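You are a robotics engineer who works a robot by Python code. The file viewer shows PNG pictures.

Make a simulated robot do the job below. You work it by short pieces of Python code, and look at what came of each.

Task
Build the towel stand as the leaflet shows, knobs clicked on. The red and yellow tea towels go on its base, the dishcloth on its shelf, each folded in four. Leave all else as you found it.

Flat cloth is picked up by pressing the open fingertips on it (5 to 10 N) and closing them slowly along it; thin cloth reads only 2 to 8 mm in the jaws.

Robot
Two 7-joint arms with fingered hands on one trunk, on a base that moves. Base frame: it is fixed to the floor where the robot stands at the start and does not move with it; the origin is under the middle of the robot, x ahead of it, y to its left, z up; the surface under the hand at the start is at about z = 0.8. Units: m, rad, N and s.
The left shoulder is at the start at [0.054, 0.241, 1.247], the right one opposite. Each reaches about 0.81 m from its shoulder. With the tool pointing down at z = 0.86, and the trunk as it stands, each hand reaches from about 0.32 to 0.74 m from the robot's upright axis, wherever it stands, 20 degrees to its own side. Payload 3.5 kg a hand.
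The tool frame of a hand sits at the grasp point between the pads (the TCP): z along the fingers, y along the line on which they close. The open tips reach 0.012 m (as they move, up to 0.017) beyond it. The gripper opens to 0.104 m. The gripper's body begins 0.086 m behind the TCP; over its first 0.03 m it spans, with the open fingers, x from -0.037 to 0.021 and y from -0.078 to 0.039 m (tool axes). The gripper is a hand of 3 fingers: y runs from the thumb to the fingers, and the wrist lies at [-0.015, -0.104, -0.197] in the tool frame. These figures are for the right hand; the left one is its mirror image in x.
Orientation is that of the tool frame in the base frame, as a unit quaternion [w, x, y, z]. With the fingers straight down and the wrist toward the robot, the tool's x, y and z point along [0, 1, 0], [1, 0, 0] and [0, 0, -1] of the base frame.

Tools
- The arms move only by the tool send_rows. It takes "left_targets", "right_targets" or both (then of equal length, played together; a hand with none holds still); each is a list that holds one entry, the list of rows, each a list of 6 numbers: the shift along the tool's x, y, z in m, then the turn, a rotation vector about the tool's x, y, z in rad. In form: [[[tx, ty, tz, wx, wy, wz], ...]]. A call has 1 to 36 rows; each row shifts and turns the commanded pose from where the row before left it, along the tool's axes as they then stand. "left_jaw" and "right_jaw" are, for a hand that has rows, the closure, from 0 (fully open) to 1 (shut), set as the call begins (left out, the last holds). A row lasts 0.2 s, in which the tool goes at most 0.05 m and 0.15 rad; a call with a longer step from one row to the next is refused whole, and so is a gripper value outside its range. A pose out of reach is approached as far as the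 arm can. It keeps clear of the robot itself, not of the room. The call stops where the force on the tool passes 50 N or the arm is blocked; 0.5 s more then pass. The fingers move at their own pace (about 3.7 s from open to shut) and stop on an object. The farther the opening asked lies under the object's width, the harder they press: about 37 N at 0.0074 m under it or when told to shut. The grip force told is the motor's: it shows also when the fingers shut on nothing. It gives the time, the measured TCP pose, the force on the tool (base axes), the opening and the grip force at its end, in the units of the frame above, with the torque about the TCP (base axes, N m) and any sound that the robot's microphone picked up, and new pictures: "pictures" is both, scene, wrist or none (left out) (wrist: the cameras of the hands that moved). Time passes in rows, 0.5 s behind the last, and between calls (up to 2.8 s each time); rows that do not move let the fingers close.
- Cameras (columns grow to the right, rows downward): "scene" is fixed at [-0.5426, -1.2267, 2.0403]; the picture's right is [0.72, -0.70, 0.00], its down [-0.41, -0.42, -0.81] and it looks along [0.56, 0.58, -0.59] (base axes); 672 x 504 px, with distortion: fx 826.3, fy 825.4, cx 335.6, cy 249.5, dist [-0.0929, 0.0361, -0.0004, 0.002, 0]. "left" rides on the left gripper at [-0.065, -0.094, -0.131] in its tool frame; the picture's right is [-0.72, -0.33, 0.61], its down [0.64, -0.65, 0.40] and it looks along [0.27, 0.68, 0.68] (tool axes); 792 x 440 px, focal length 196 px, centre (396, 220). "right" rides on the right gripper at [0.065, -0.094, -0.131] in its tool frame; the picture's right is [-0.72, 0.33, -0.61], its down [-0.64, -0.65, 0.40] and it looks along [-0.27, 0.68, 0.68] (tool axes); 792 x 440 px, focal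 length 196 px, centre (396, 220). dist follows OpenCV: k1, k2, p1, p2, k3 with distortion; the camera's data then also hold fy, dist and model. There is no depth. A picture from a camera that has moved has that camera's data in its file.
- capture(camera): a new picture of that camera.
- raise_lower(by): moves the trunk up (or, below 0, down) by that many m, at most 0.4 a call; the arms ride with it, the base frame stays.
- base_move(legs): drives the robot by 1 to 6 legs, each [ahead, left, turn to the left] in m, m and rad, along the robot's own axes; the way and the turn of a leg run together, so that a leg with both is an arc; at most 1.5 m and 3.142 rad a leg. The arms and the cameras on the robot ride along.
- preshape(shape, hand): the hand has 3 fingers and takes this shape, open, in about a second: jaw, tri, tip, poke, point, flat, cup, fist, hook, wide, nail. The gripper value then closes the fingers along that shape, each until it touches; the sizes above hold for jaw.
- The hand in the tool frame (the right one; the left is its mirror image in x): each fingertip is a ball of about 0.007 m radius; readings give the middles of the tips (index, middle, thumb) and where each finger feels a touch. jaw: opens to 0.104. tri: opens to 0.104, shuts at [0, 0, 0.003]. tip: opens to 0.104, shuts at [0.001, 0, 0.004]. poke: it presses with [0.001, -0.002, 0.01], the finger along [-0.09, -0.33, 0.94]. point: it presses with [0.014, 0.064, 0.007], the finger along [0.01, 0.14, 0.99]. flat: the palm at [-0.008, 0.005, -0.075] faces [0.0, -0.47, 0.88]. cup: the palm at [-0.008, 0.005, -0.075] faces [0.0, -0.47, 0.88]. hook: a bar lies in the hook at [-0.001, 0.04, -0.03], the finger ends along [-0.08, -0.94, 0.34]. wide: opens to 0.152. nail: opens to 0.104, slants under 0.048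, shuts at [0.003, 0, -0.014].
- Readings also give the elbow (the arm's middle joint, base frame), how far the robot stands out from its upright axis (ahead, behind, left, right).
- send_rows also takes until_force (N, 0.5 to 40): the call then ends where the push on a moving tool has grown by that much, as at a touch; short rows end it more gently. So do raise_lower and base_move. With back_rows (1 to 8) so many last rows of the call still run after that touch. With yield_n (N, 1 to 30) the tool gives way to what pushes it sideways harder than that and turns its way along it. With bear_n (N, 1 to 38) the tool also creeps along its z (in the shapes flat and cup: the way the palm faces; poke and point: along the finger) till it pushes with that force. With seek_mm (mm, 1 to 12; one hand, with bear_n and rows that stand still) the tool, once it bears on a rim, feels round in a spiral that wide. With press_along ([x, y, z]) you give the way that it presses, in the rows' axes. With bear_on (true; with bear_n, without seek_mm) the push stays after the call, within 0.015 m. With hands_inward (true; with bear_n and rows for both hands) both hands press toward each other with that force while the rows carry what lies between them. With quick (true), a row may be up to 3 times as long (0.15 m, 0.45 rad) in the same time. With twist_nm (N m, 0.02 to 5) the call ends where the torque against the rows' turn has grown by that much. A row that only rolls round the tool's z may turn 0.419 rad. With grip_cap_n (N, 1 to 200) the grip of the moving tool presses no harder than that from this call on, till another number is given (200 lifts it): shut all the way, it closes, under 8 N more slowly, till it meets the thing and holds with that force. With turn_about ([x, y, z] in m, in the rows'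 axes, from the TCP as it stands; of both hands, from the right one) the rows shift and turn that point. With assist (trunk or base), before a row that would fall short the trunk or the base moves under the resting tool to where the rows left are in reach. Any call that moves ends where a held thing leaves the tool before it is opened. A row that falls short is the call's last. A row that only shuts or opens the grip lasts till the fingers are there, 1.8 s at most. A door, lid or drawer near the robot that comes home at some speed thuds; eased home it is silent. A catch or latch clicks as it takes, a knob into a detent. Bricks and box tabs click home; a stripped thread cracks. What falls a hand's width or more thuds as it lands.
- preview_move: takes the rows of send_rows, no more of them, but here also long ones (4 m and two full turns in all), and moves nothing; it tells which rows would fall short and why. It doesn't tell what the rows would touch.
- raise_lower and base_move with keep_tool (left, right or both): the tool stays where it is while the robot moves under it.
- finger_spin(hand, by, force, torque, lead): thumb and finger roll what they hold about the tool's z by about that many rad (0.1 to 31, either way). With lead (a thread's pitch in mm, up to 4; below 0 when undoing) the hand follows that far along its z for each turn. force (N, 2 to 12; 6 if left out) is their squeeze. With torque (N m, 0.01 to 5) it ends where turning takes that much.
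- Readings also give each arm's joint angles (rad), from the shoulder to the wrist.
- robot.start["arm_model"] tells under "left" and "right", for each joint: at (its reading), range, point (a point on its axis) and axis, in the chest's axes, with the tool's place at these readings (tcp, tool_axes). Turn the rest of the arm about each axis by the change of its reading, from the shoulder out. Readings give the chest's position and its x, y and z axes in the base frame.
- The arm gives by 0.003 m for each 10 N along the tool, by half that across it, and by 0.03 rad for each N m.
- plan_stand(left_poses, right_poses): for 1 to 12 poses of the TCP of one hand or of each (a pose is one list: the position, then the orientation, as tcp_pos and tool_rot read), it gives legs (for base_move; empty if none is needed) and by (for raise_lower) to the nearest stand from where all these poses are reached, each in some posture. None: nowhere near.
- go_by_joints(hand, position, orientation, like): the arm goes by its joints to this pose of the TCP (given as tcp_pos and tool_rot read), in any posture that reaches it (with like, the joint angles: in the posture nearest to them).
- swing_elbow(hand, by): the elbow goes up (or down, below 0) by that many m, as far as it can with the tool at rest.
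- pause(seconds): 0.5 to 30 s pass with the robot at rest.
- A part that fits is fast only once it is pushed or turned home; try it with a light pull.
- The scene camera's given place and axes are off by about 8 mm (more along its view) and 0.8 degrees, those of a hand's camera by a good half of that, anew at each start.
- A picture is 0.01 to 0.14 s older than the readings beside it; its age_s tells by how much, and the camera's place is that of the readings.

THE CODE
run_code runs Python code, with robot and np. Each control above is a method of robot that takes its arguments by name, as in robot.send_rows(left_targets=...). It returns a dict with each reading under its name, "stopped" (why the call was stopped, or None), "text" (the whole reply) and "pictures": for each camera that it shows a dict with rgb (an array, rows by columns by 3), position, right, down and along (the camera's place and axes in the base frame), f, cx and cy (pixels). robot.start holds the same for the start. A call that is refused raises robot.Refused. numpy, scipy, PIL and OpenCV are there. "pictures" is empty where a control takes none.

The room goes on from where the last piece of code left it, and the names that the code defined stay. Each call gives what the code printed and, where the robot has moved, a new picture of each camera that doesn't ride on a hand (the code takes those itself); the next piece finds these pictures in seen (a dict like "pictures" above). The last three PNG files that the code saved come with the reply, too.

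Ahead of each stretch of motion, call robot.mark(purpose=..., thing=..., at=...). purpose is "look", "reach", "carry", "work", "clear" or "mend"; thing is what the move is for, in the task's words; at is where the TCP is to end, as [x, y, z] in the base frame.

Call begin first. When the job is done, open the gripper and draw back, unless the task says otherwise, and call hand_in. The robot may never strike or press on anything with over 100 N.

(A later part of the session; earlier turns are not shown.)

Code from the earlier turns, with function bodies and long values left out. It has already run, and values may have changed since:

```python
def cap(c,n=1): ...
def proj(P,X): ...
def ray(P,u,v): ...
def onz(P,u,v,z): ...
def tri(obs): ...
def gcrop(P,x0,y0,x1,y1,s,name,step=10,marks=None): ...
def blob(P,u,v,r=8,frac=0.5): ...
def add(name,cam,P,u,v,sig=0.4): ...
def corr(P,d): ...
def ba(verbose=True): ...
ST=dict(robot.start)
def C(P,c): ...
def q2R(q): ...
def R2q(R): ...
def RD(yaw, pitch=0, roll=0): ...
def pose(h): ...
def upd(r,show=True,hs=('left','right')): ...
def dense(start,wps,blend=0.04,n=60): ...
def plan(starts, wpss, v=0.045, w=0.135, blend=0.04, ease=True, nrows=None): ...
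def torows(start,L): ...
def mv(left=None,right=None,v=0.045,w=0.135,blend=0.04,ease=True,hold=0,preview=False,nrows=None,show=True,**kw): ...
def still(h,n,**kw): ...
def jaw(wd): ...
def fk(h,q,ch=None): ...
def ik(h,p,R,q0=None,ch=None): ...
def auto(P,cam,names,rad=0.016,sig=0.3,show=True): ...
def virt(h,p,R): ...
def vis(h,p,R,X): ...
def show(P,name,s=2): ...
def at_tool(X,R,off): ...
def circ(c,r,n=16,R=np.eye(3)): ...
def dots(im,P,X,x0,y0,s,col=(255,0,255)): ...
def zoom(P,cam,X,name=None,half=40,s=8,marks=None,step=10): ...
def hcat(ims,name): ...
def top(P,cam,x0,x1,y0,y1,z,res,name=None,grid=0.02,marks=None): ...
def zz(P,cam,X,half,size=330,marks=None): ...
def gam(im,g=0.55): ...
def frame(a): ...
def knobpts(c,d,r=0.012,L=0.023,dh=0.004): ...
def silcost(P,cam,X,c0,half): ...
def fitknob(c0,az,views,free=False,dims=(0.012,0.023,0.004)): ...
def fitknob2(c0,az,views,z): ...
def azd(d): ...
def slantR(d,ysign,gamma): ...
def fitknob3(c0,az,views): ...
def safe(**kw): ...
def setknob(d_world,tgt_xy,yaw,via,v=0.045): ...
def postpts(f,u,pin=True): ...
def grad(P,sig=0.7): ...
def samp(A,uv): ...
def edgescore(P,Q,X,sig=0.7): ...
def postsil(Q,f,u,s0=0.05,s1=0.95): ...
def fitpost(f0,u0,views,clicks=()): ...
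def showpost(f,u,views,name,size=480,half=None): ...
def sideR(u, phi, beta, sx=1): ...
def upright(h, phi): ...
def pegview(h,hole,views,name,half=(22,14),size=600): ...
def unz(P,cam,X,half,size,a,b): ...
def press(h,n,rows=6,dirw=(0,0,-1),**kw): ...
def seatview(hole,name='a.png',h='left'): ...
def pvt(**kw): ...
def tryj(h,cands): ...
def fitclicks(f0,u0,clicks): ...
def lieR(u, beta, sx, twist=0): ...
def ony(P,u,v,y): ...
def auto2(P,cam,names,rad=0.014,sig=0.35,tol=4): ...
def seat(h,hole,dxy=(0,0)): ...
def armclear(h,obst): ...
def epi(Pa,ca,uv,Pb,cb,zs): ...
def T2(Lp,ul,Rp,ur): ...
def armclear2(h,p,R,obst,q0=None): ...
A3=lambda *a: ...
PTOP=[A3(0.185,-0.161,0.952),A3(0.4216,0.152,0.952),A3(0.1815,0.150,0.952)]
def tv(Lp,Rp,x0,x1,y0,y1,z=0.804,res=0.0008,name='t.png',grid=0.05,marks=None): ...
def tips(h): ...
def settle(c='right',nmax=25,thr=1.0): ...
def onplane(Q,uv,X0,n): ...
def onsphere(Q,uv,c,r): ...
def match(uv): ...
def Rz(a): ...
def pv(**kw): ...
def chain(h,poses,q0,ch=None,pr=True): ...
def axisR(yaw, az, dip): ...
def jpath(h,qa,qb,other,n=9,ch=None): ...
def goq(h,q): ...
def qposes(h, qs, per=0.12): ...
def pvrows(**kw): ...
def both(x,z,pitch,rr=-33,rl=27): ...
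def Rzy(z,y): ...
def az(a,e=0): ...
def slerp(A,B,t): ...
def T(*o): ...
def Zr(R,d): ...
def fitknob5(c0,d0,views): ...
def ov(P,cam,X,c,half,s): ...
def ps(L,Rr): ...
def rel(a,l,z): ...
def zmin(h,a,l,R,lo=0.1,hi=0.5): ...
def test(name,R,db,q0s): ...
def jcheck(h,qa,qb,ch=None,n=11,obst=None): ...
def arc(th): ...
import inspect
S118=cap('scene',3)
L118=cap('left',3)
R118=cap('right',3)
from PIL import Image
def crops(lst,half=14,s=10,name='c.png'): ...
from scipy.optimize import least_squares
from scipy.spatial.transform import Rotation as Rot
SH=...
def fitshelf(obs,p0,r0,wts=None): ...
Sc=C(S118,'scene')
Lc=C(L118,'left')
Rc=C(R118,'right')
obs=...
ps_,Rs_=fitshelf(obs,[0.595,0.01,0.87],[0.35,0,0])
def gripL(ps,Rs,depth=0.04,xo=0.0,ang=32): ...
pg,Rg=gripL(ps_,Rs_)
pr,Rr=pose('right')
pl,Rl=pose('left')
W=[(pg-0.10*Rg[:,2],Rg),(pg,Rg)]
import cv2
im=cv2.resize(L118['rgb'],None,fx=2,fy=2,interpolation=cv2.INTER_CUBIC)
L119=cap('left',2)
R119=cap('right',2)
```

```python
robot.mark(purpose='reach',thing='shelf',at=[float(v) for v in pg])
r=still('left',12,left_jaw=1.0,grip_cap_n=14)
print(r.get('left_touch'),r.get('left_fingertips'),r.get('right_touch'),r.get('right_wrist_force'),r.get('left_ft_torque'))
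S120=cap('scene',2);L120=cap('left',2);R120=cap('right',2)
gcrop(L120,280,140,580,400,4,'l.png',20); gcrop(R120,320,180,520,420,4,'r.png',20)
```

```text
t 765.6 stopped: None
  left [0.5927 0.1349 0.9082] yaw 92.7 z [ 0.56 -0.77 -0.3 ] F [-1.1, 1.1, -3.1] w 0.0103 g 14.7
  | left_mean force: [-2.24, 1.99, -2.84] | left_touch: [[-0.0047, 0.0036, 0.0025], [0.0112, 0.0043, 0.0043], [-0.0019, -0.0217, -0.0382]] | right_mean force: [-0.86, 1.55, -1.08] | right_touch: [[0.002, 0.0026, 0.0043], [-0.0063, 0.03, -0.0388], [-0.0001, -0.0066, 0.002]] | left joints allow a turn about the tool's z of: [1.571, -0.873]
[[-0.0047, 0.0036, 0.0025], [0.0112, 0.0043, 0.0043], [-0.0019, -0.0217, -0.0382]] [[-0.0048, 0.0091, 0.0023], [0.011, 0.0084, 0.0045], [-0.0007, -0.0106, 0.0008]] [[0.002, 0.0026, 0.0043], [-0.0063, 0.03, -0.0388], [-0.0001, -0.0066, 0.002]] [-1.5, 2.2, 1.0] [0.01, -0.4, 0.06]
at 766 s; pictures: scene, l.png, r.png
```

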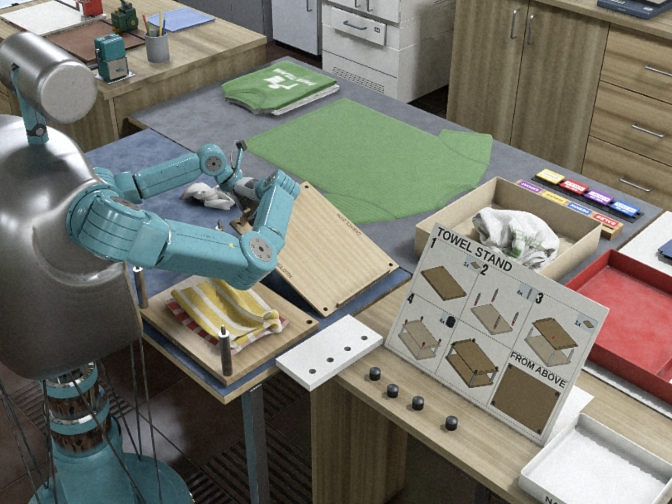

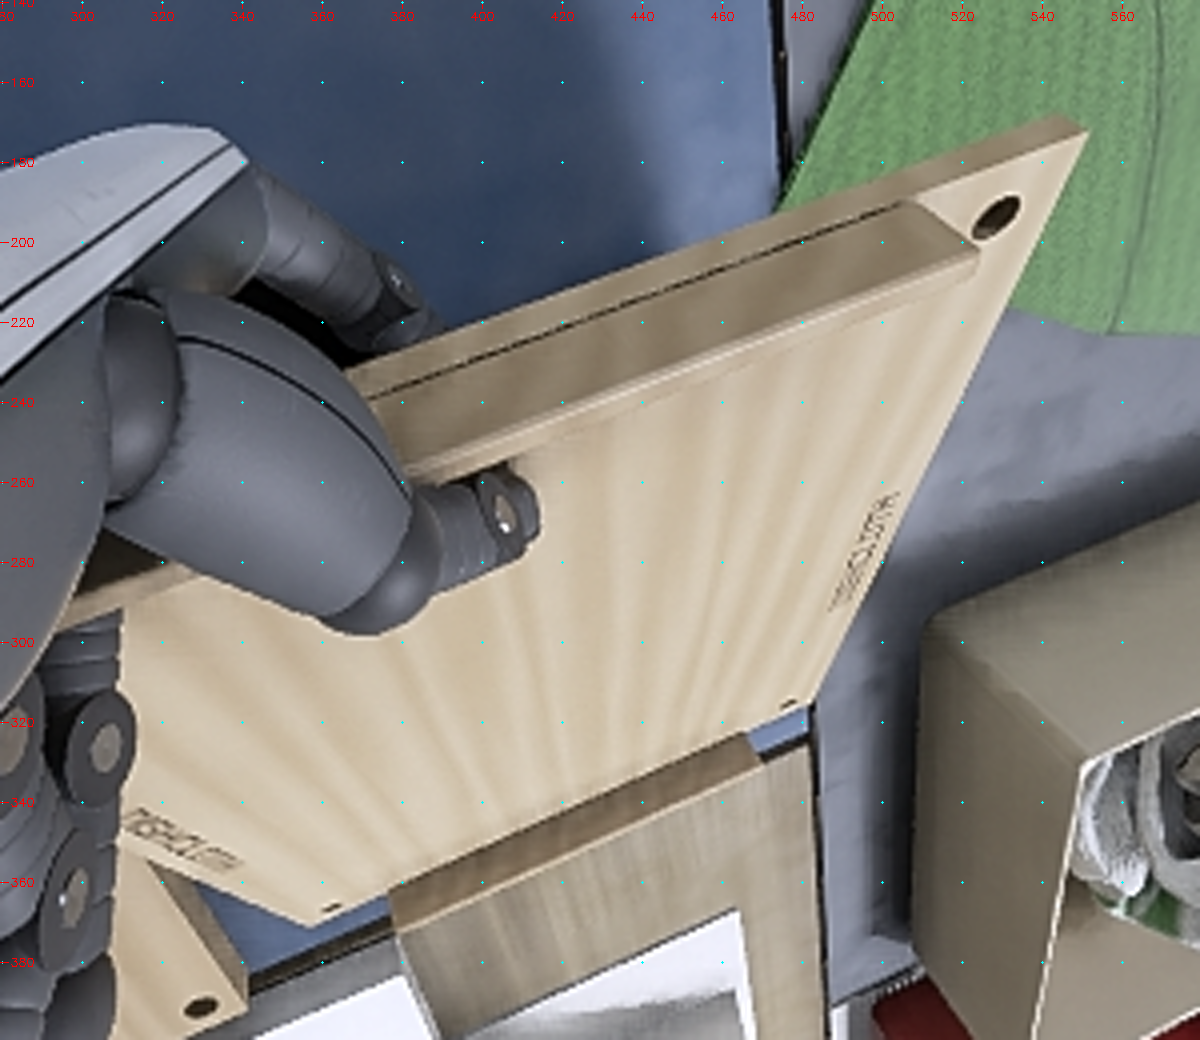

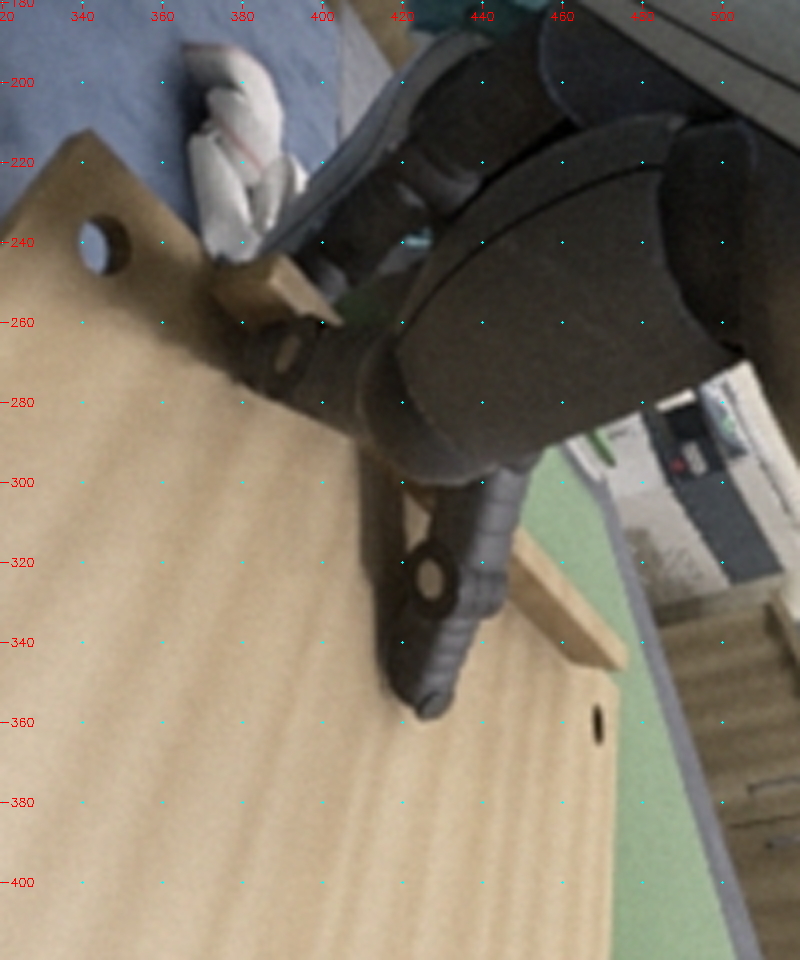

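```python
r=still('left',3,left_jaw=1.0,grip_cap_n=200)
print(r.get('left_touch'),r.get('left_fingertips'),r.get('right_touch'),r.get('right_wrist_force'),r.get('left_ft_torque'))
pr,Rr=pose('right')
robot.mark(purpose='clear',thing='shelf',at=[float(v) for v in pr+np.array([-0.02,-0.03,0.07])])
r=still('right',3,right_jaw=jaw(0.022))
print(r.get('left_touch'),r.get('left_fingertips'),r.get('right_touch'),r.get('left_wrist_force'),r.get('left_ft_torque'),r.get('left_width'))
L121=cap('left',2);gcrop(L121,280,140,580,400,4,'l.png',20)
```

```text
t 766.5 stopped: None
  left [0.5928 0.1349 0.9082] yaw 93.1 z [ 0.56 -0.77 -0.31] F [-1.6, 0.8, -3.6] w 0.0073 g 37.2
  | left_mean force: [-1.26, 0.79, -3.19] | left_touch: [[-0.0052, 0.0034, 0.0031], [0.0102, 0.0045, 0.0033], [-0.0005, -0.0034, 0.0004]] | right_mean force: [-1.59, 2.32, -0.33] | right_touch: [[0.0022, 0.0019, 0.0037], [-0.0058, 0.0328, -0.0423], [0.0002, -0.0054, 0.0025]] | left joints allow a turn about the tool's z of: [1.571, -0.873]
[[-0.0052, 0.0034, 0.0031], [0.0102, 0.0045, 0.0033], [-0.0005, -0.0034, 0.0004]] [[-0.0065, 0.0079, 0.0033], [0.0098, 0.0079, 0.0042], [0.0, -0.0083, 0.0011]] [[0.0022, 0.0019, 0.0037], [-0.0058, 0.0328, -0.0423], [0.0002, -0.0054, 0.0025]] [-1.4, 2.4, -1.5] [0.13, -0.47, 0.1]
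t 768.4 stopped: None
  right [0.5141 0.1616 0.9326] yaw 90.9 z [ 0.24  0.34 -0.91] F [0.5, -4.4, -4.9] w 0.02 g 0.0
  | left_mean force: [-2.12, 4.44, -3.36] | left_touch: [[-0.0062, 0.0039, 0.0036], [0.0114, 0.0043, 0.0035], [-0.0002, -0.0039, 0.0003]] | right_mean force: [-0.61, -1.57, -1.9] | right_touch: [[0.0029, 0.0386, -0.0434], -, -] | right joints allow a turn about the tool's z of: [1.92, -0.698]
[[-0.0062, 0.0039, 0.0036], [0.0114, 0.0043, 0.0035], [-0.0002, -0.0039, 0.0003]] [[-0.0065, 0.0079, 0.0033], [0.0109, 0.0087, 0.0045], [0.0, -0.0083, 0.0011]] [[0.0029, 0.0386, -0.0434], None, None] [-2.6, 6.9, -2.7] [-0.12, -0.03, -0.4] 0.0066
at 768 s; pictures: scene, l.png
```

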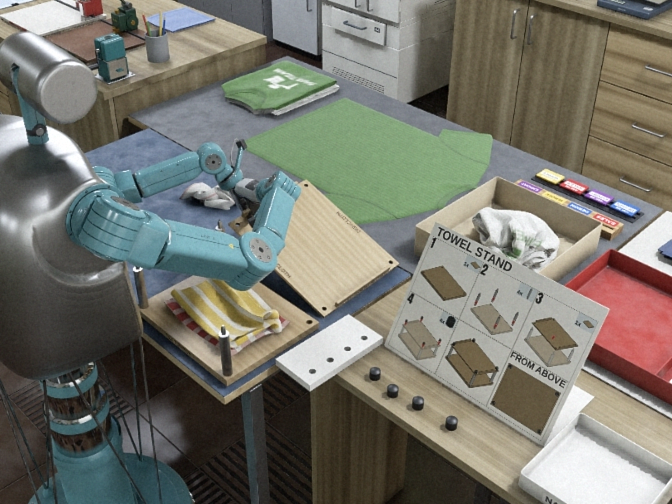

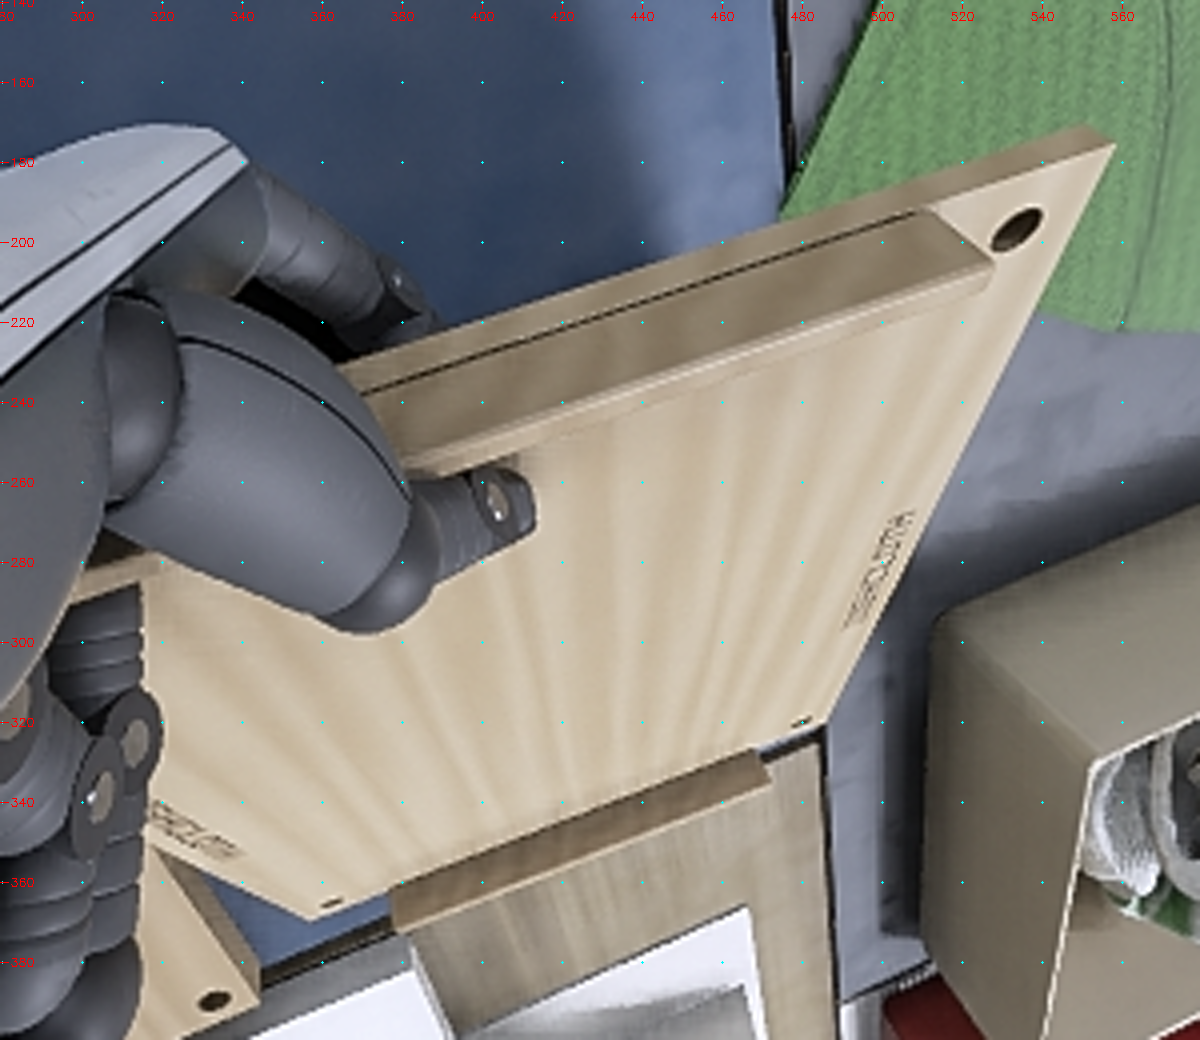

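```python
pr,Rr=pose('right')
n_=Rs_[:,2]
W=[(pr+np.array([-0.004,-0.004,0.001]),Rr),(pr+np.array([-0.012,-0.004,0.001])+0.03*n_,Rr),(np.array([0.45,-0.05,1.06]),RD(60,25,-5)),(np.array([0.40,-0.22,1.06]),RD(20,35,10))]
print(pv(right=W))
q0=np.array(ST['right_joint angles'])
chain('right',[(pr,Rr)]+W+[(np.array([0.30,-0.30,0.98]),RD(5,55,20)),(np.array([0.25,-0.30,0.88]),RD(0,66,22)),(np.array([0.26,-0.29,0.83]),RD(0,70,22)),(np.array([0.312,-0.27,0.81]),RD(0,70,22))],q0)
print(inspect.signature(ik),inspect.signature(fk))
```

```text
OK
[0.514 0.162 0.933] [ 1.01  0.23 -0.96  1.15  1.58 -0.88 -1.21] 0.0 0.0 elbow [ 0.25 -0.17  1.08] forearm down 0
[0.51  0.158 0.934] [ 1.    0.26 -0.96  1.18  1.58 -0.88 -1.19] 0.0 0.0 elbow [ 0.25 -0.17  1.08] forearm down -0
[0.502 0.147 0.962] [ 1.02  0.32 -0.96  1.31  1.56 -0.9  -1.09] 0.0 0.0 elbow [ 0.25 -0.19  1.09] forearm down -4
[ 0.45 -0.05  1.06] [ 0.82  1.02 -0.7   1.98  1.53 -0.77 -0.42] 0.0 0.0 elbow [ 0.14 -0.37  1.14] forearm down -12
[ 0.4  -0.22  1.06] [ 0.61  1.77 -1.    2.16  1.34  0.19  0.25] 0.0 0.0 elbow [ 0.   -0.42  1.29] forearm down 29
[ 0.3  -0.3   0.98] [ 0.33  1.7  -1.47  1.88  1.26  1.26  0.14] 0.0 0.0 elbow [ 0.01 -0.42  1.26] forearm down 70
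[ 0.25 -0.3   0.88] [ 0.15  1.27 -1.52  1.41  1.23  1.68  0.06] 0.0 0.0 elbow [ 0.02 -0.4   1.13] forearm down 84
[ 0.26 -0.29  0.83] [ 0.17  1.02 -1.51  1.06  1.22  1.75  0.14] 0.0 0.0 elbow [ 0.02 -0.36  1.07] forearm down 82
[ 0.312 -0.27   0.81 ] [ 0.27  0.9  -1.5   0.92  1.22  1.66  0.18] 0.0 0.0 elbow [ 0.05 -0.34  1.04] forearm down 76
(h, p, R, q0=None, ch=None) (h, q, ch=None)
at 768 s; pictures: scene
```

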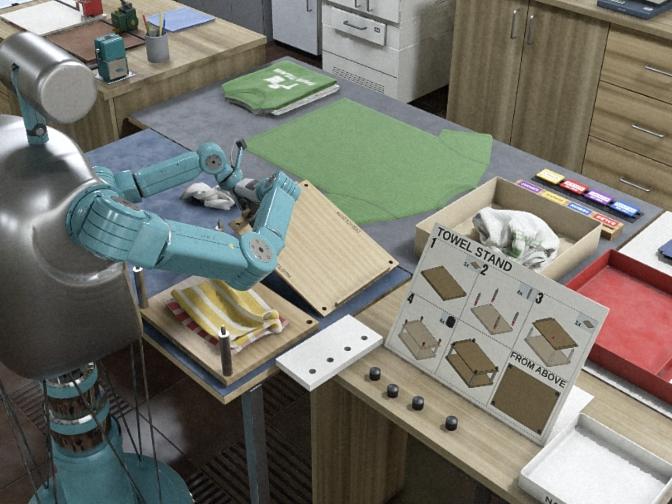

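```python
robot.mark(purpose='clear',thing='shelf',at=[0.44,-0.08,1.05])
W=[(pr+np.array([-0.004,-0.004,0.001]),Rr),(pr+np.array([-0.012,-0.004,0.001])+0.03*n_,Rr),(np.array([0.44,-0.08,1.05]),RD(60,25,-5))]
r=safe(right=W,v=0.035,w=0.1,blend=0.012)
print(r.get('left_touch'),r.get('left_wrist_force'),r.get('left_ft_torque'),r.get('left_width'),r['right_joint angles'])
qa=np.array(r['right_joint angles'])
for p,R in [((0.25,-0.30,0.87),RD(0,68,22)),((0.26,-0.29,0.83),RD(0,70,22))]:
    o=ik('right',np.array(p),R,np.array([-0.13,0.56,-0.09,0.83,0.06,1.4,0.67]));print(o)
    qb=o[0]
    jcheck('right',qa,qb,obst=PTOP)
```

```text
t 770.8 stopped: None
  right [ 0.4408 -0.0775  1.0537] yaw 60.3 z [ 0.29  0.32 -0.9 ] F [0.2, 1.9, 0.6] w 0.0224 g 0.0
  | left_touch: [[-0.0058, 0.0035, 0.0026], [0.0119, 0.0054, 0.0025], [-0.0001, -0.0039, 0.0015]] | right joints allow a turn about the tool's z of: [2.793, -2.967]
[[-0.0058, 0.0035, 0.0026], [0.0119, 0.0054, 0.0025], [-0.0001, -0.0039, 0.0015]] [-2.4, 2.9, -7.0] [-0.1, -0.41, -0.04] 0.0062 [0.771, 1.117, -0.691, 1.984, 1.66, -0.719, -0.539]
(array([-0.58091482,  0.63028808,  0.14473471,  1.31651964,  0.15369397,  1.2216563 ,  0.65478708]), np.float64(1.5225011465662406e-06), 4.262925532467447e-06, array([[ 0.0070222 , -0.051676  ,  1.25193265],
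       [ 0.0071026 , -0.118676  ,  1.25192595],
       [-0.03840318, -0.17211689,  1.19474935],
       [-0.12088601, -0.29995642,  1.04565706],
       [-0.08079638, -0.33865072,  0.97044379],
       [ 0.04660655, -0.3878718 ,  0.83946173],
       [ 0.09675853, -0.37150567,  0.85498392]]))
0.0 [ 0.441 -0.077  1.053] elbow [ 0.12 -0.38  1.15] wrist [ 0.35 -0.23  1.19] clear 0.190
0.1 [ 0.483 -0.096  1.043] elbow [ 0.11 -0.38  1.13] wrist [ 0.35 -0.24  1.15] clear 0.185
0.2 [ 0.514 -0.124  1.031] elbow [ 0.1  -0.37  1.11] wrist [ 0.35 -0.25  1.12] clear 0.176
0.3 [ 0.531 -0.159  1.017] elbow [ 0.08 -0.36  1.09] wrist [ 0.34 -0.27  1.08] clear 0.155
0.4 [ 0.532 -0.197  0.999] elbow [ 0.06 -0.35  1.07] wrist [ 0.33 -0.28  1.03] clear 0.136
0.5 [ 0.518 -0.233  0.979] elbow [ 0.04 -0.34  1.05] wrist [ 0.3  -0.3   0.99] clear 0.123
0.6 [ 0.488 -0.264  0.958] elbow [ 0.01 -0.34  1.04] wrist [ 0.27 -0.32  0.95] clear 0.120
0.7 [ 0.445 -0.287  0.935] elbow [-0.02 -0.33  1.03] wrist [ 0.23 -0.34  0.91] clear 0.112
0.8 [ 0.391 -0.3    0.912] elbow [-0.05 -0.32  1.03] wrist [ 0.18 -0.36  0.88] clear 0.110
0.9 [ 0.325 -0.304  0.89 ] elbow [-0.09 -0.31  1.04] wrist [ 0.12 -0.37  0.85] clear 0.133
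1.0 [ 0.25 -0.3   0.87] elbow [-0.12 -0.3   1.05] wrist [ 0.05 -0.39  0.84] clear 0.134
(array([-0.38726532,  0.58171556,  0.02127243,  1.05609411,  0.12079495,  1.36193769,  0.61970982]), np.float64(9.048807180637401e-07), 2.3766496850601825e-06, array([[ 0.0070222 , -0.051676  ,  1.25193265],
       [ 0.0071026 , -0.118676  ,  1.25192595],
       [-0.02771067, -0.16849022,  1.18482574],
       [-0.0833794 , -0.28503696,  1.01543663],
       [-0.05326277, -0.32391237,  0.93579276],
       [ 0.05779408, -0.37786863,  0.79238568],
       [ 0.1073757 , -0.36150527,  0.80964584]]))
0.0 [ 0.441 -0.077  1.053] elbow [ 0.12 -0.38  1.15] wrist [ 0.35 -0.23  1.19] clear 0.190
0.1 [ 0.493 -0.101  1.045] elbow [ 0.11 -0.37  1.13] wrist [ 0.36 -0.24  1.15] clear 0.190
0.2 [ 0.531 -0.136  1.034] elbow [ 0.1  -0.37  1.11] wrist [ 0.36 -0.26  1.11] clear 0.180
0.3 [ 0.552 -0.176  1.018] elbow [ 0.09 -0.36  1.09] wrist [ 0.36 -0.28  1.07] clear 0.159
0.4 [ 0.555 -0.218  0.999] elbow [ 0.07 -0.35  1.07] wrist [ 0.35 -0.29  1.03] clear 0.141
0.5 [ 0.541 -0.255  0.975] elbow [ 0.05 -0.34  1.05] wrist [ 0.32 -0.31  0.98] clear 0.128
0.6 [ 0.511 -0.284  0.949] elbow [ 0.03 -0.33  1.04] wrist [ 0.29 -0.33  0.93] clear 0.124
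0.7 [ 0.466 -0.301  0.919] elbow [ 0.01 -0.32  1.02] wrist [ 0.25 -0.34  0.89] clear 0.131
0.8 [ 0.409 -0.308  0.888] elbow [-0.02 -0.31  1.02] wrist [ 0.19 -0.36  0.85] clear 0.141
0.9 [ 0.34  -0.303  0.857] elbow [-0.05 -0.3   1.01] wrist [ 0.13 -0.37  0.82] clear 0.158
1.0 [ 0.26 -0.29  0.83] elbow [-0.08 -0.29  1.02] wrist [ 0.06 -0.38  0.79] clear 0.153
at 771 s; pictures: scene
```

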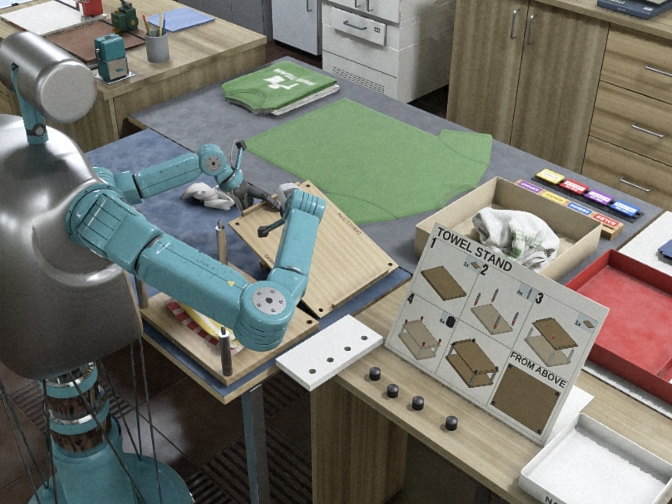

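```python
robot.mark(purpose='reach',thing='white holder (to scoop up the fallen post)',at=[0.312,-0.27,0.81])
p,R=np.array((0.245,-0.30,0.875)),RD(0,68,22)
qb=ik('right',p,R,np.array([-0.13,0.56,-0.09,0.83,0.06,1.4,0.67]))[0]
r=robot.go_by_joints(hand='right',position=[float(v) for v in p],orientation=[float(v) for v in R2q(R)],like=[float(v) for v in qb]);upd(r)
print(r['right_joint angles'],r['right_elbow'])
r=robot.preshape(shape='jaw',hand='right');upd(r)
S122=cap('scene',2);R122=cap('right',2);L122=cap('left',2)
show(R122,'r.png',2);show(S122,'s.png',2)
```

```text
Traceback (most recent call last):
  File "code337", line 5, in <module>
    r=robot.go_by_joints(hand='right',position=[float(v) for v in p],orientation=[float(v) for v in R2q(R)],like=[float(v) for v in qb]);upd(r)
Refused: it found no way there; nothing moved
at 771 s; pictures: scene
```

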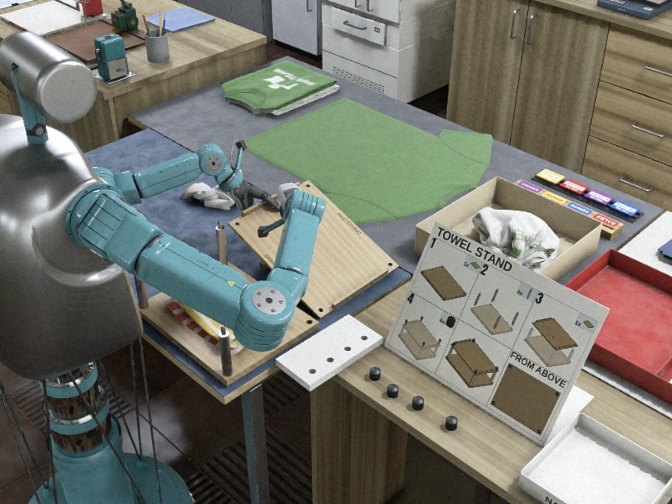

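```python
qa=np.array(ST['right_joint angles'])
cands=[]
for p,R in [((0.30,-0.29,0.93),RD(0,65,20)),((0.34,-0.28,0.95),RD(5,62,18)),((0.38,-0.26,0.97),RD(10,60,15)),((0.42,-0.24,0.99),RD(15,60,12))]:
    p=np.array(p)
    o=ik('right',p,R,np.array([-0.3,0.6,0.0,1.4,0.3,1.0,0.5]));print(np.round(o[0],2),o[1],o[2])
    cands.append((p,R,o[0]))
    pts=np.array([fk('right',qa+(o[0]-qa)*s)[0] for s in np.linspace(0,1,11)])
    d=p-pts[0];d/=np.linalg.norm(d)
    print(' dev',np.round(np.max(np.linalg.norm(np.cross(pts-pts[0],d),axis=1)),3),'maxx',np.round(pts[pts[:,0].argmax()],3))
print(pv(right=[(np.array([0.245,-0.30,0.875]),RD(0,68,22))]))
```

```text
[-0.7   0.75  0.21  1.67  0.33  0.88  0.57] 9.195127059259024e-07 2.5120842471422352e-06
 dev 0.11 maxx [ 0.502 -0.16   1.003]
[-0.64  0.85  0.2   1.73  0.34  0.74  0.62] 1.0285624656493574e-06 3.204293348004779e-06
 dev 0.098 maxx [ 0.499 -0.16   1.009]
[-0.53  0.93  0.15  1.79  0.36  0.59  0.64] 1.0453217301645171e-06 3.692320750104008e-06
 dev 0.085 maxx [ 0.498 -0.156  1.017]
[-0.35  0.99  0.03  1.78  0.36  0.49  0.66] 8.769093574116286e-07 3.6136053134920043e-06
 dev 0.075 maxx [ 0.504 -0.176  1.022]
OK
at 771 s; pictures: scene
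```

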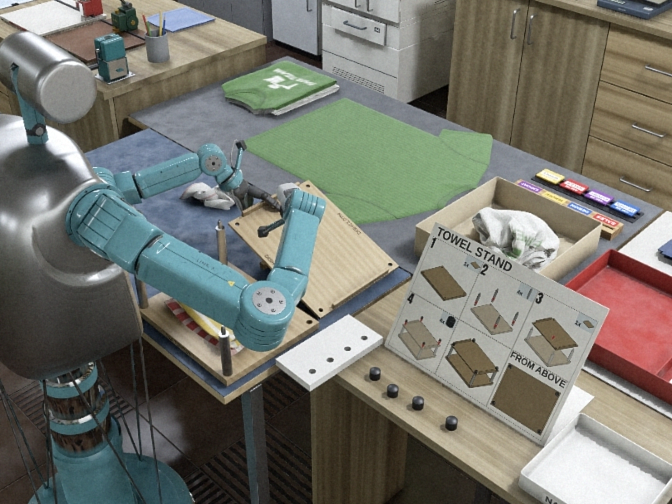

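```python
jcheck('right',qa,cands[0][2],obst=PTOP)
robot.mark(purpose='reach',thing='white holder (to scoop up the fallen post)',at=[0.312,-0.27,0.81])
done=False
for p,R,q in cands[:3]:
    try:
        r=robot.go_by_joints(hand='right',position=[float(v) for v in p],orientation=[float(v) for v in R2q(R)],like=[float(v) for v in q]);upd(r);done=True;break
    except robot.Refused as e: print('refused',p,e)
print(done,ST['right_joint angles'],ST['right_elbow'])
```

```text
0.0 [ 0.441 -0.077  1.053] elbow [ 0.12 -0.38  1.15] wrist [ 0.35 -0.23  1.19] clear 0.190
0.1 [ 0.468 -0.088  1.041] elbow [ 0.11 -0.38  1.13] wrist [ 0.35 -0.24  1.16] clear 0.179
0.2 [ 0.489 -0.107  1.029] elbow [ 0.09 -0.37  1.11] wrist [ 0.34 -0.25  1.12] clear 0.169
0.3 [ 0.501 -0.132  1.016] elbow [ 0.07 -0.37  1.09] wrist [ 0.33 -0.26  1.09] clear 0.155
0.4 [ 0.502 -0.16   1.003] elbow [ 0.05 -0.36  1.08] wrist [ 0.31 -0.27  1.06] clear 0.137
0.5 [ 0.493 -0.191  0.989] elbow [ 0.02 -0.36  1.07] wrist [ 0.29 -0.28  1.02] clear 0.122
0.6 [ 0.472 -0.221  0.975] elbow [-0.   -0.35  1.06] wrist [ 0.26 -0.3   0.99] clear 0.103
0.7 [ 0.442 -0.247  0.962] elbow [-0.03 -0.35  1.06] wrist [ 0.23 -0.32  0.96] clear 0.082
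0.8 [ 0.402 -0.268  0.95 ] elbow [-0.07 -0.34  1.06] wrist [ 0.19 -0.33  0.94] clear 0.071
0.9 [ 0.355 -0.282  0.94 ] elbow [-0.1  -0.33  1.07] wrist [ 0.14 -0.35  0.92] clear 0.079
1.0 [ 0.3  -0.29  0.93] elbow [-0.13 -0.33  1.08] wrist [ 0.09 -0.37  0.91] clear 0.112
t 774.0 stopped: None
  left [0.5925 0.1353 0.908 ] yaw 92.6 z [ 0.56 -0.77 -0.3 ] F [-2.6, 2.7, -7.7] w 0.0062 g 36.9
  right [ 0.2996 -0.2894  0.9291] yaw -0.2 z [ 0.85  0.34 -0.4 ] F [-0.2, 1.3, 1.8] w 0.0222 g 0.0
  | left_touch: [[-0.0046, 0.0033, 0.0026], [0.0126, 0.0039, 0.0025], [-0.0002, -0.0039, 0.001]]
True [-0.698, 0.738, 0.215, 1.67, 0.319, 0.878, 0.576] [-0.129, -0.326, 1.078]
at 774 s; pictures: scene
```

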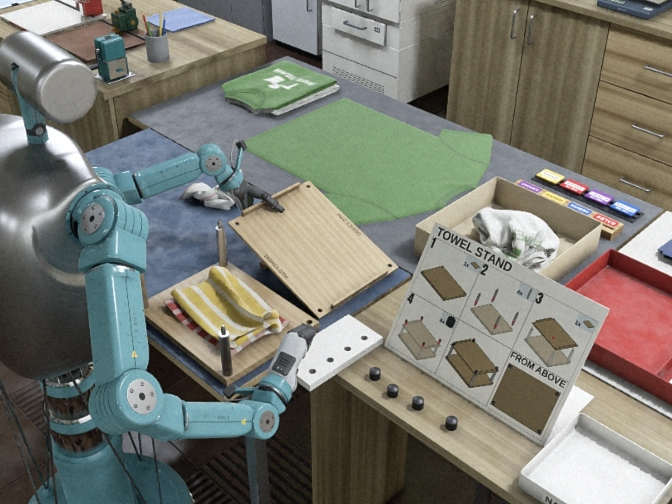

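```python
r=robot.preshape(shape='jaw',hand='right');upd(r)
S122=cap('scene',3);R122=cap('right',3);L122=cap('left',3)
show(R122,'r.png',2);gcrop(S122,250,290,410,410,7,'s.png',10);show(L122,'l.png',2)
```

```text
t 774.9 stopped: None
  left [0.5924 0.1353 0.9081] yaw 92.6 z [ 0.56 -0.77 -0.3 ] F [-2.8, 2.8, -7.7] w 0.0062 g 37.0
  right [ 0.3    -0.2892  0.9293] yaw -0.2 z [ 0.85  0.34 -0.4 ] F [-0.4, 1.2, 1.8] w 0.0968 g 0.1
  | left_touch: [[-0.0055, 0.0033, 0.0033], [0.0121, 0.0039, 0.0022], [0.0003, -0.0043, 0.0006]]
at 778 s; pictures: scene, r.png, s.png, l.png
```

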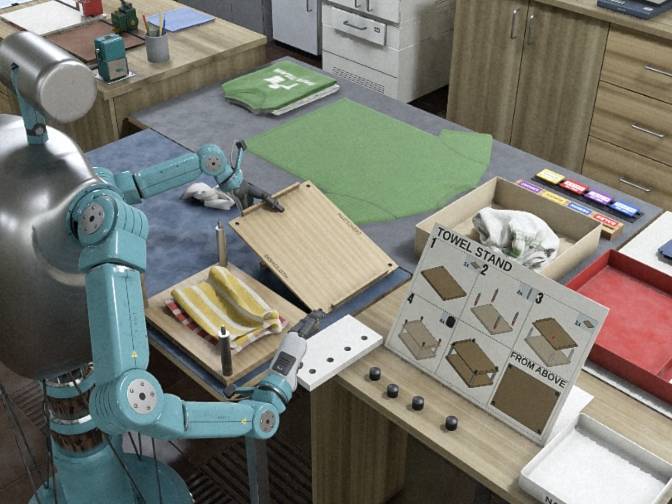

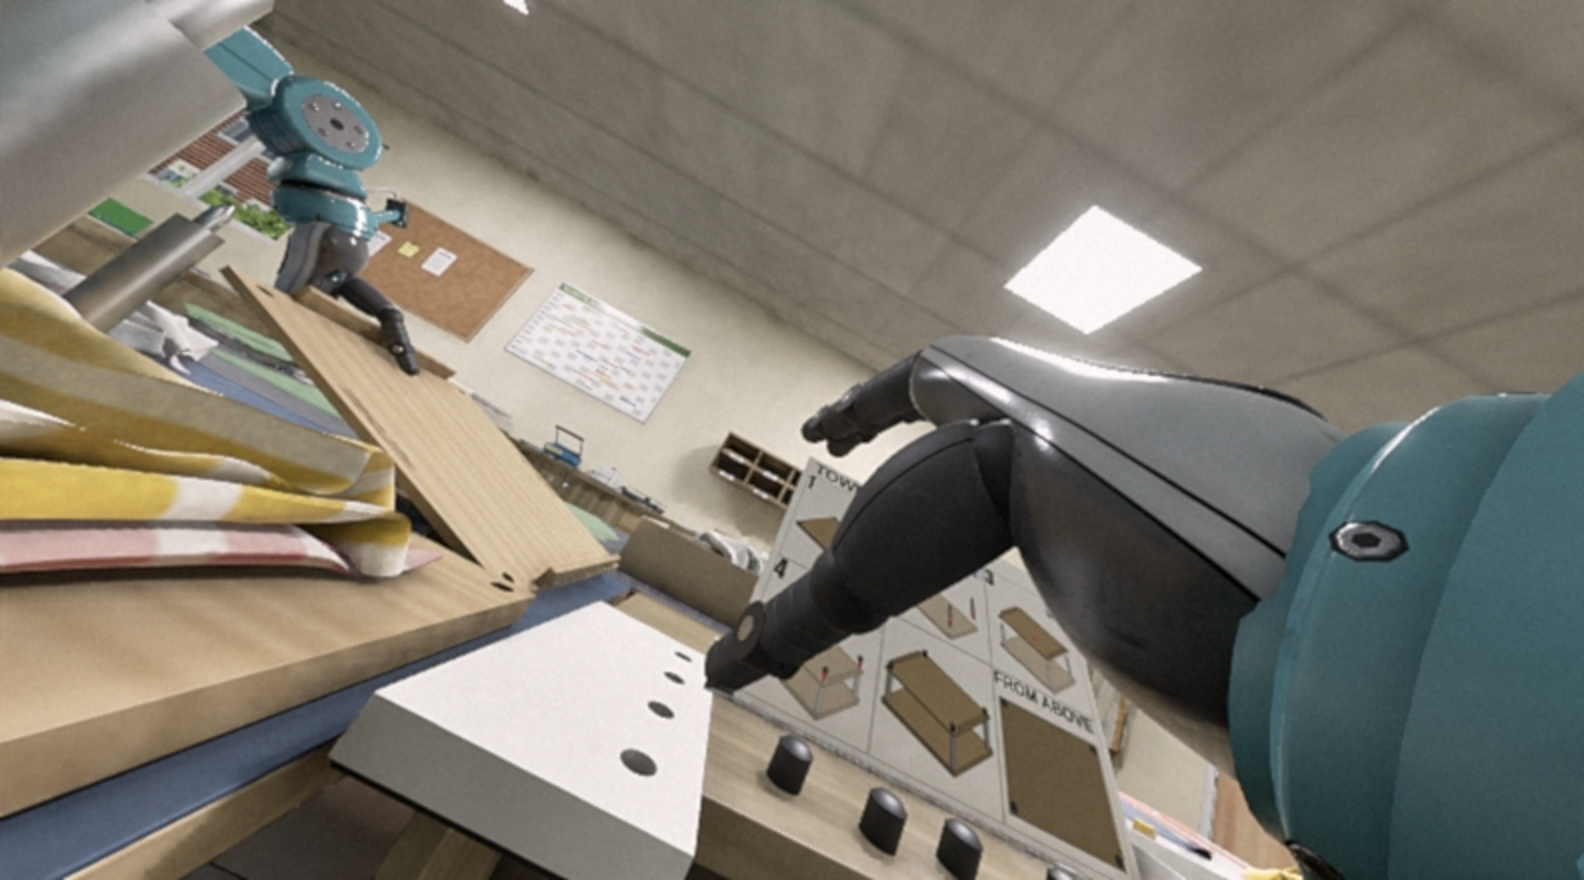

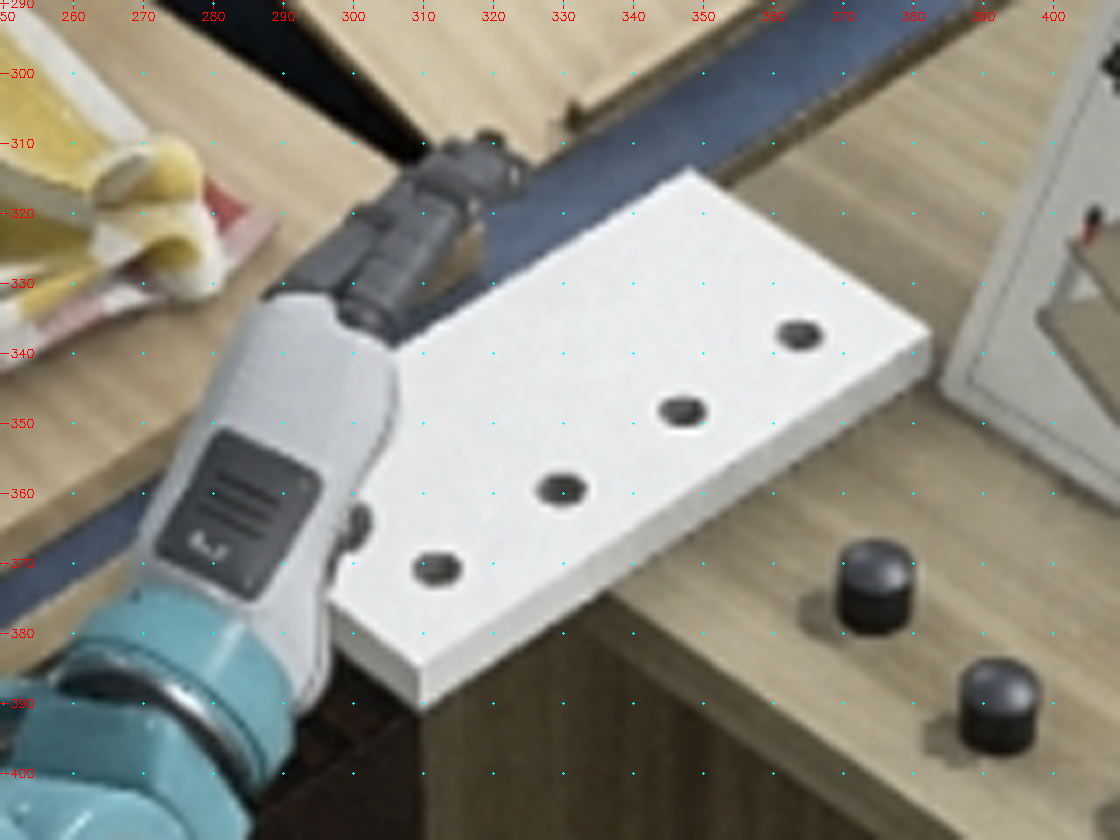

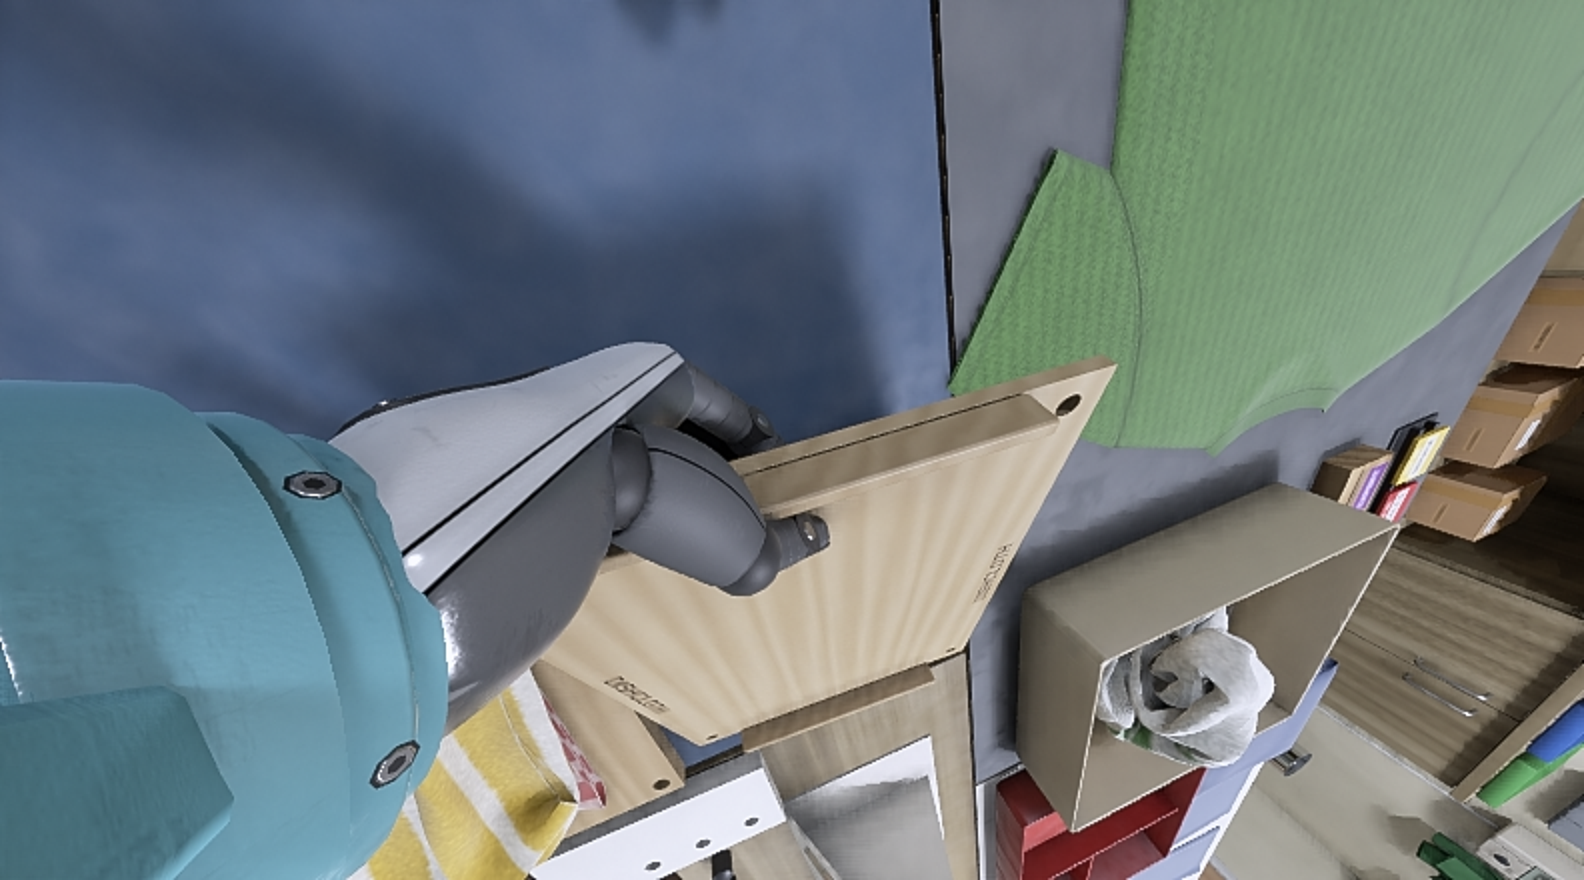

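```python
Rc=C(R122,'right');Sc=C(S122,'scene')
for nm,u,v,z in [('NLtop',372,695,0.82),('NRtop',693,852,0.82),('FLtop',605,602,0.82),('hole1',638,762,0.82),('NLbot',328,757,0.80)]:
    print(nm,np.round(onz(Rc,u/2-0.25,v/2-0.25,z),4))
for nm,u,v in [('NR',309.4,384.7),('FR',382.4,336.8),('FL',348,313.5),('h1',311.8,370.8)]:
    print(nm,np.round(onz(Sc,u-0.5,v-0.5,0.82),4))
Rh=RD(0,70,22)
W=[(np.array([0.268,-0.285,0.875]),RD(0,68,22)),(np.array([0.268,-0.278,0.813]),Rh),(np.array([0.312,-0.262,0.81]),Rh)]
print(pv(right=W))
chain('right',W,np.array(ST['right_joint angles']))
for p,R in W: print('cam',np.round(p+R@[0.065,-0.094,-0.131],3))
```

```text
NLtop [ 0.2867 -0.1974  0.82  ]
NRtop [ 0.2881 -0.3065  0.82  ]
FLtop [ 0.5151 -0.2011  0.82  ]
hole1 [ 0.3191 -0.2799  0.82  ]
NLbot [ 0.2912 -0.1956  0.8   ]
NR [ 0.2878 -0.3034  0.82  ]
FR [ 0.5072 -0.305   0.82  ]
FL [ 0.5093 -0.1943  0.82  ]
h1 [ 0.3197 -0.2763  0.82  ]
OK
[ 0.268 -0.285  0.875] [-0.57  0.67  0.07  1.38  0.23  1.16  0.58] 0.0 0.0 elbow [-0.11 -0.31  1.05] forearm down 47
[ 0.268 -0.278  0.813] [-0.31  0.56 -0.06  0.97  0.13  1.39  0.58] 0.0 0.0 elbow [-0.07 -0.28  1.01] forearm down 55
[ 0.312 -0.262  0.81 ] [-0.2   0.54 -0.09  0.95  0.11  1.32  0.58] 0.0 0.0 elbow [-0.04 -0.27  0.99] forearm down 53
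cam [ 0.098 -0.274  0.842]
cam [ 0.099 -0.267  0.775]
cam [ 0.143 -0.251  0.772]
at 781 s; pictures: scene
```

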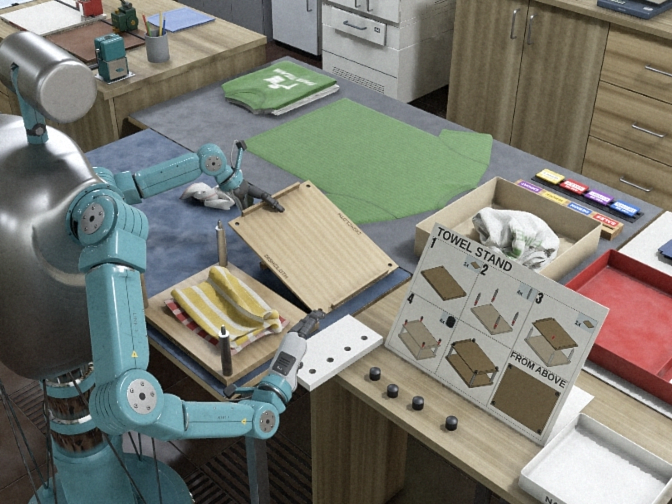

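```python
robot.mark(purpose='reach',thing='white holder (to scoop up the fallen post)',at=[0.312,-0.258,0.81])
W=[(np.array([0.266,-0.283,0.875]),RD(0,68,22)),(np.array([0.266,-0.275,0.812]),Rh),(np.array([0.312,-0.258,0.81]),Rh)]
r=safe(right=W,v=0.02,w=0.08,blend=0.015,right_jaw=jaw(0.056))
print(r.get('right_touch'),r['right_fingertips'])
R123=cap('right',2);show(R123,'r.png',2)
```

```text
t 784.4 stopped: None
  right [ 0.3117 -0.2589  0.8103] yaw -0.1 z [ 0.87  0.38 -0.31] F [-0.8, 0.9, 2.3] w 0.0557 g 0.0
  | left_touch: [[-0.0044, 0.0024, 0.0015], [0.0107, 0.0043, 0.0024], [0.0001, -0.0043, 0.0013]] | right joints allow a turn about the tool's z of: [1.745, -2.967]
None [[0.0063, 0.0352, 0.0039], [-0.0113, 0.0344, 0.0043], [-0.0007, -0.0357, 0.0033]]
at 784 s; pictures: scene, r.png
```

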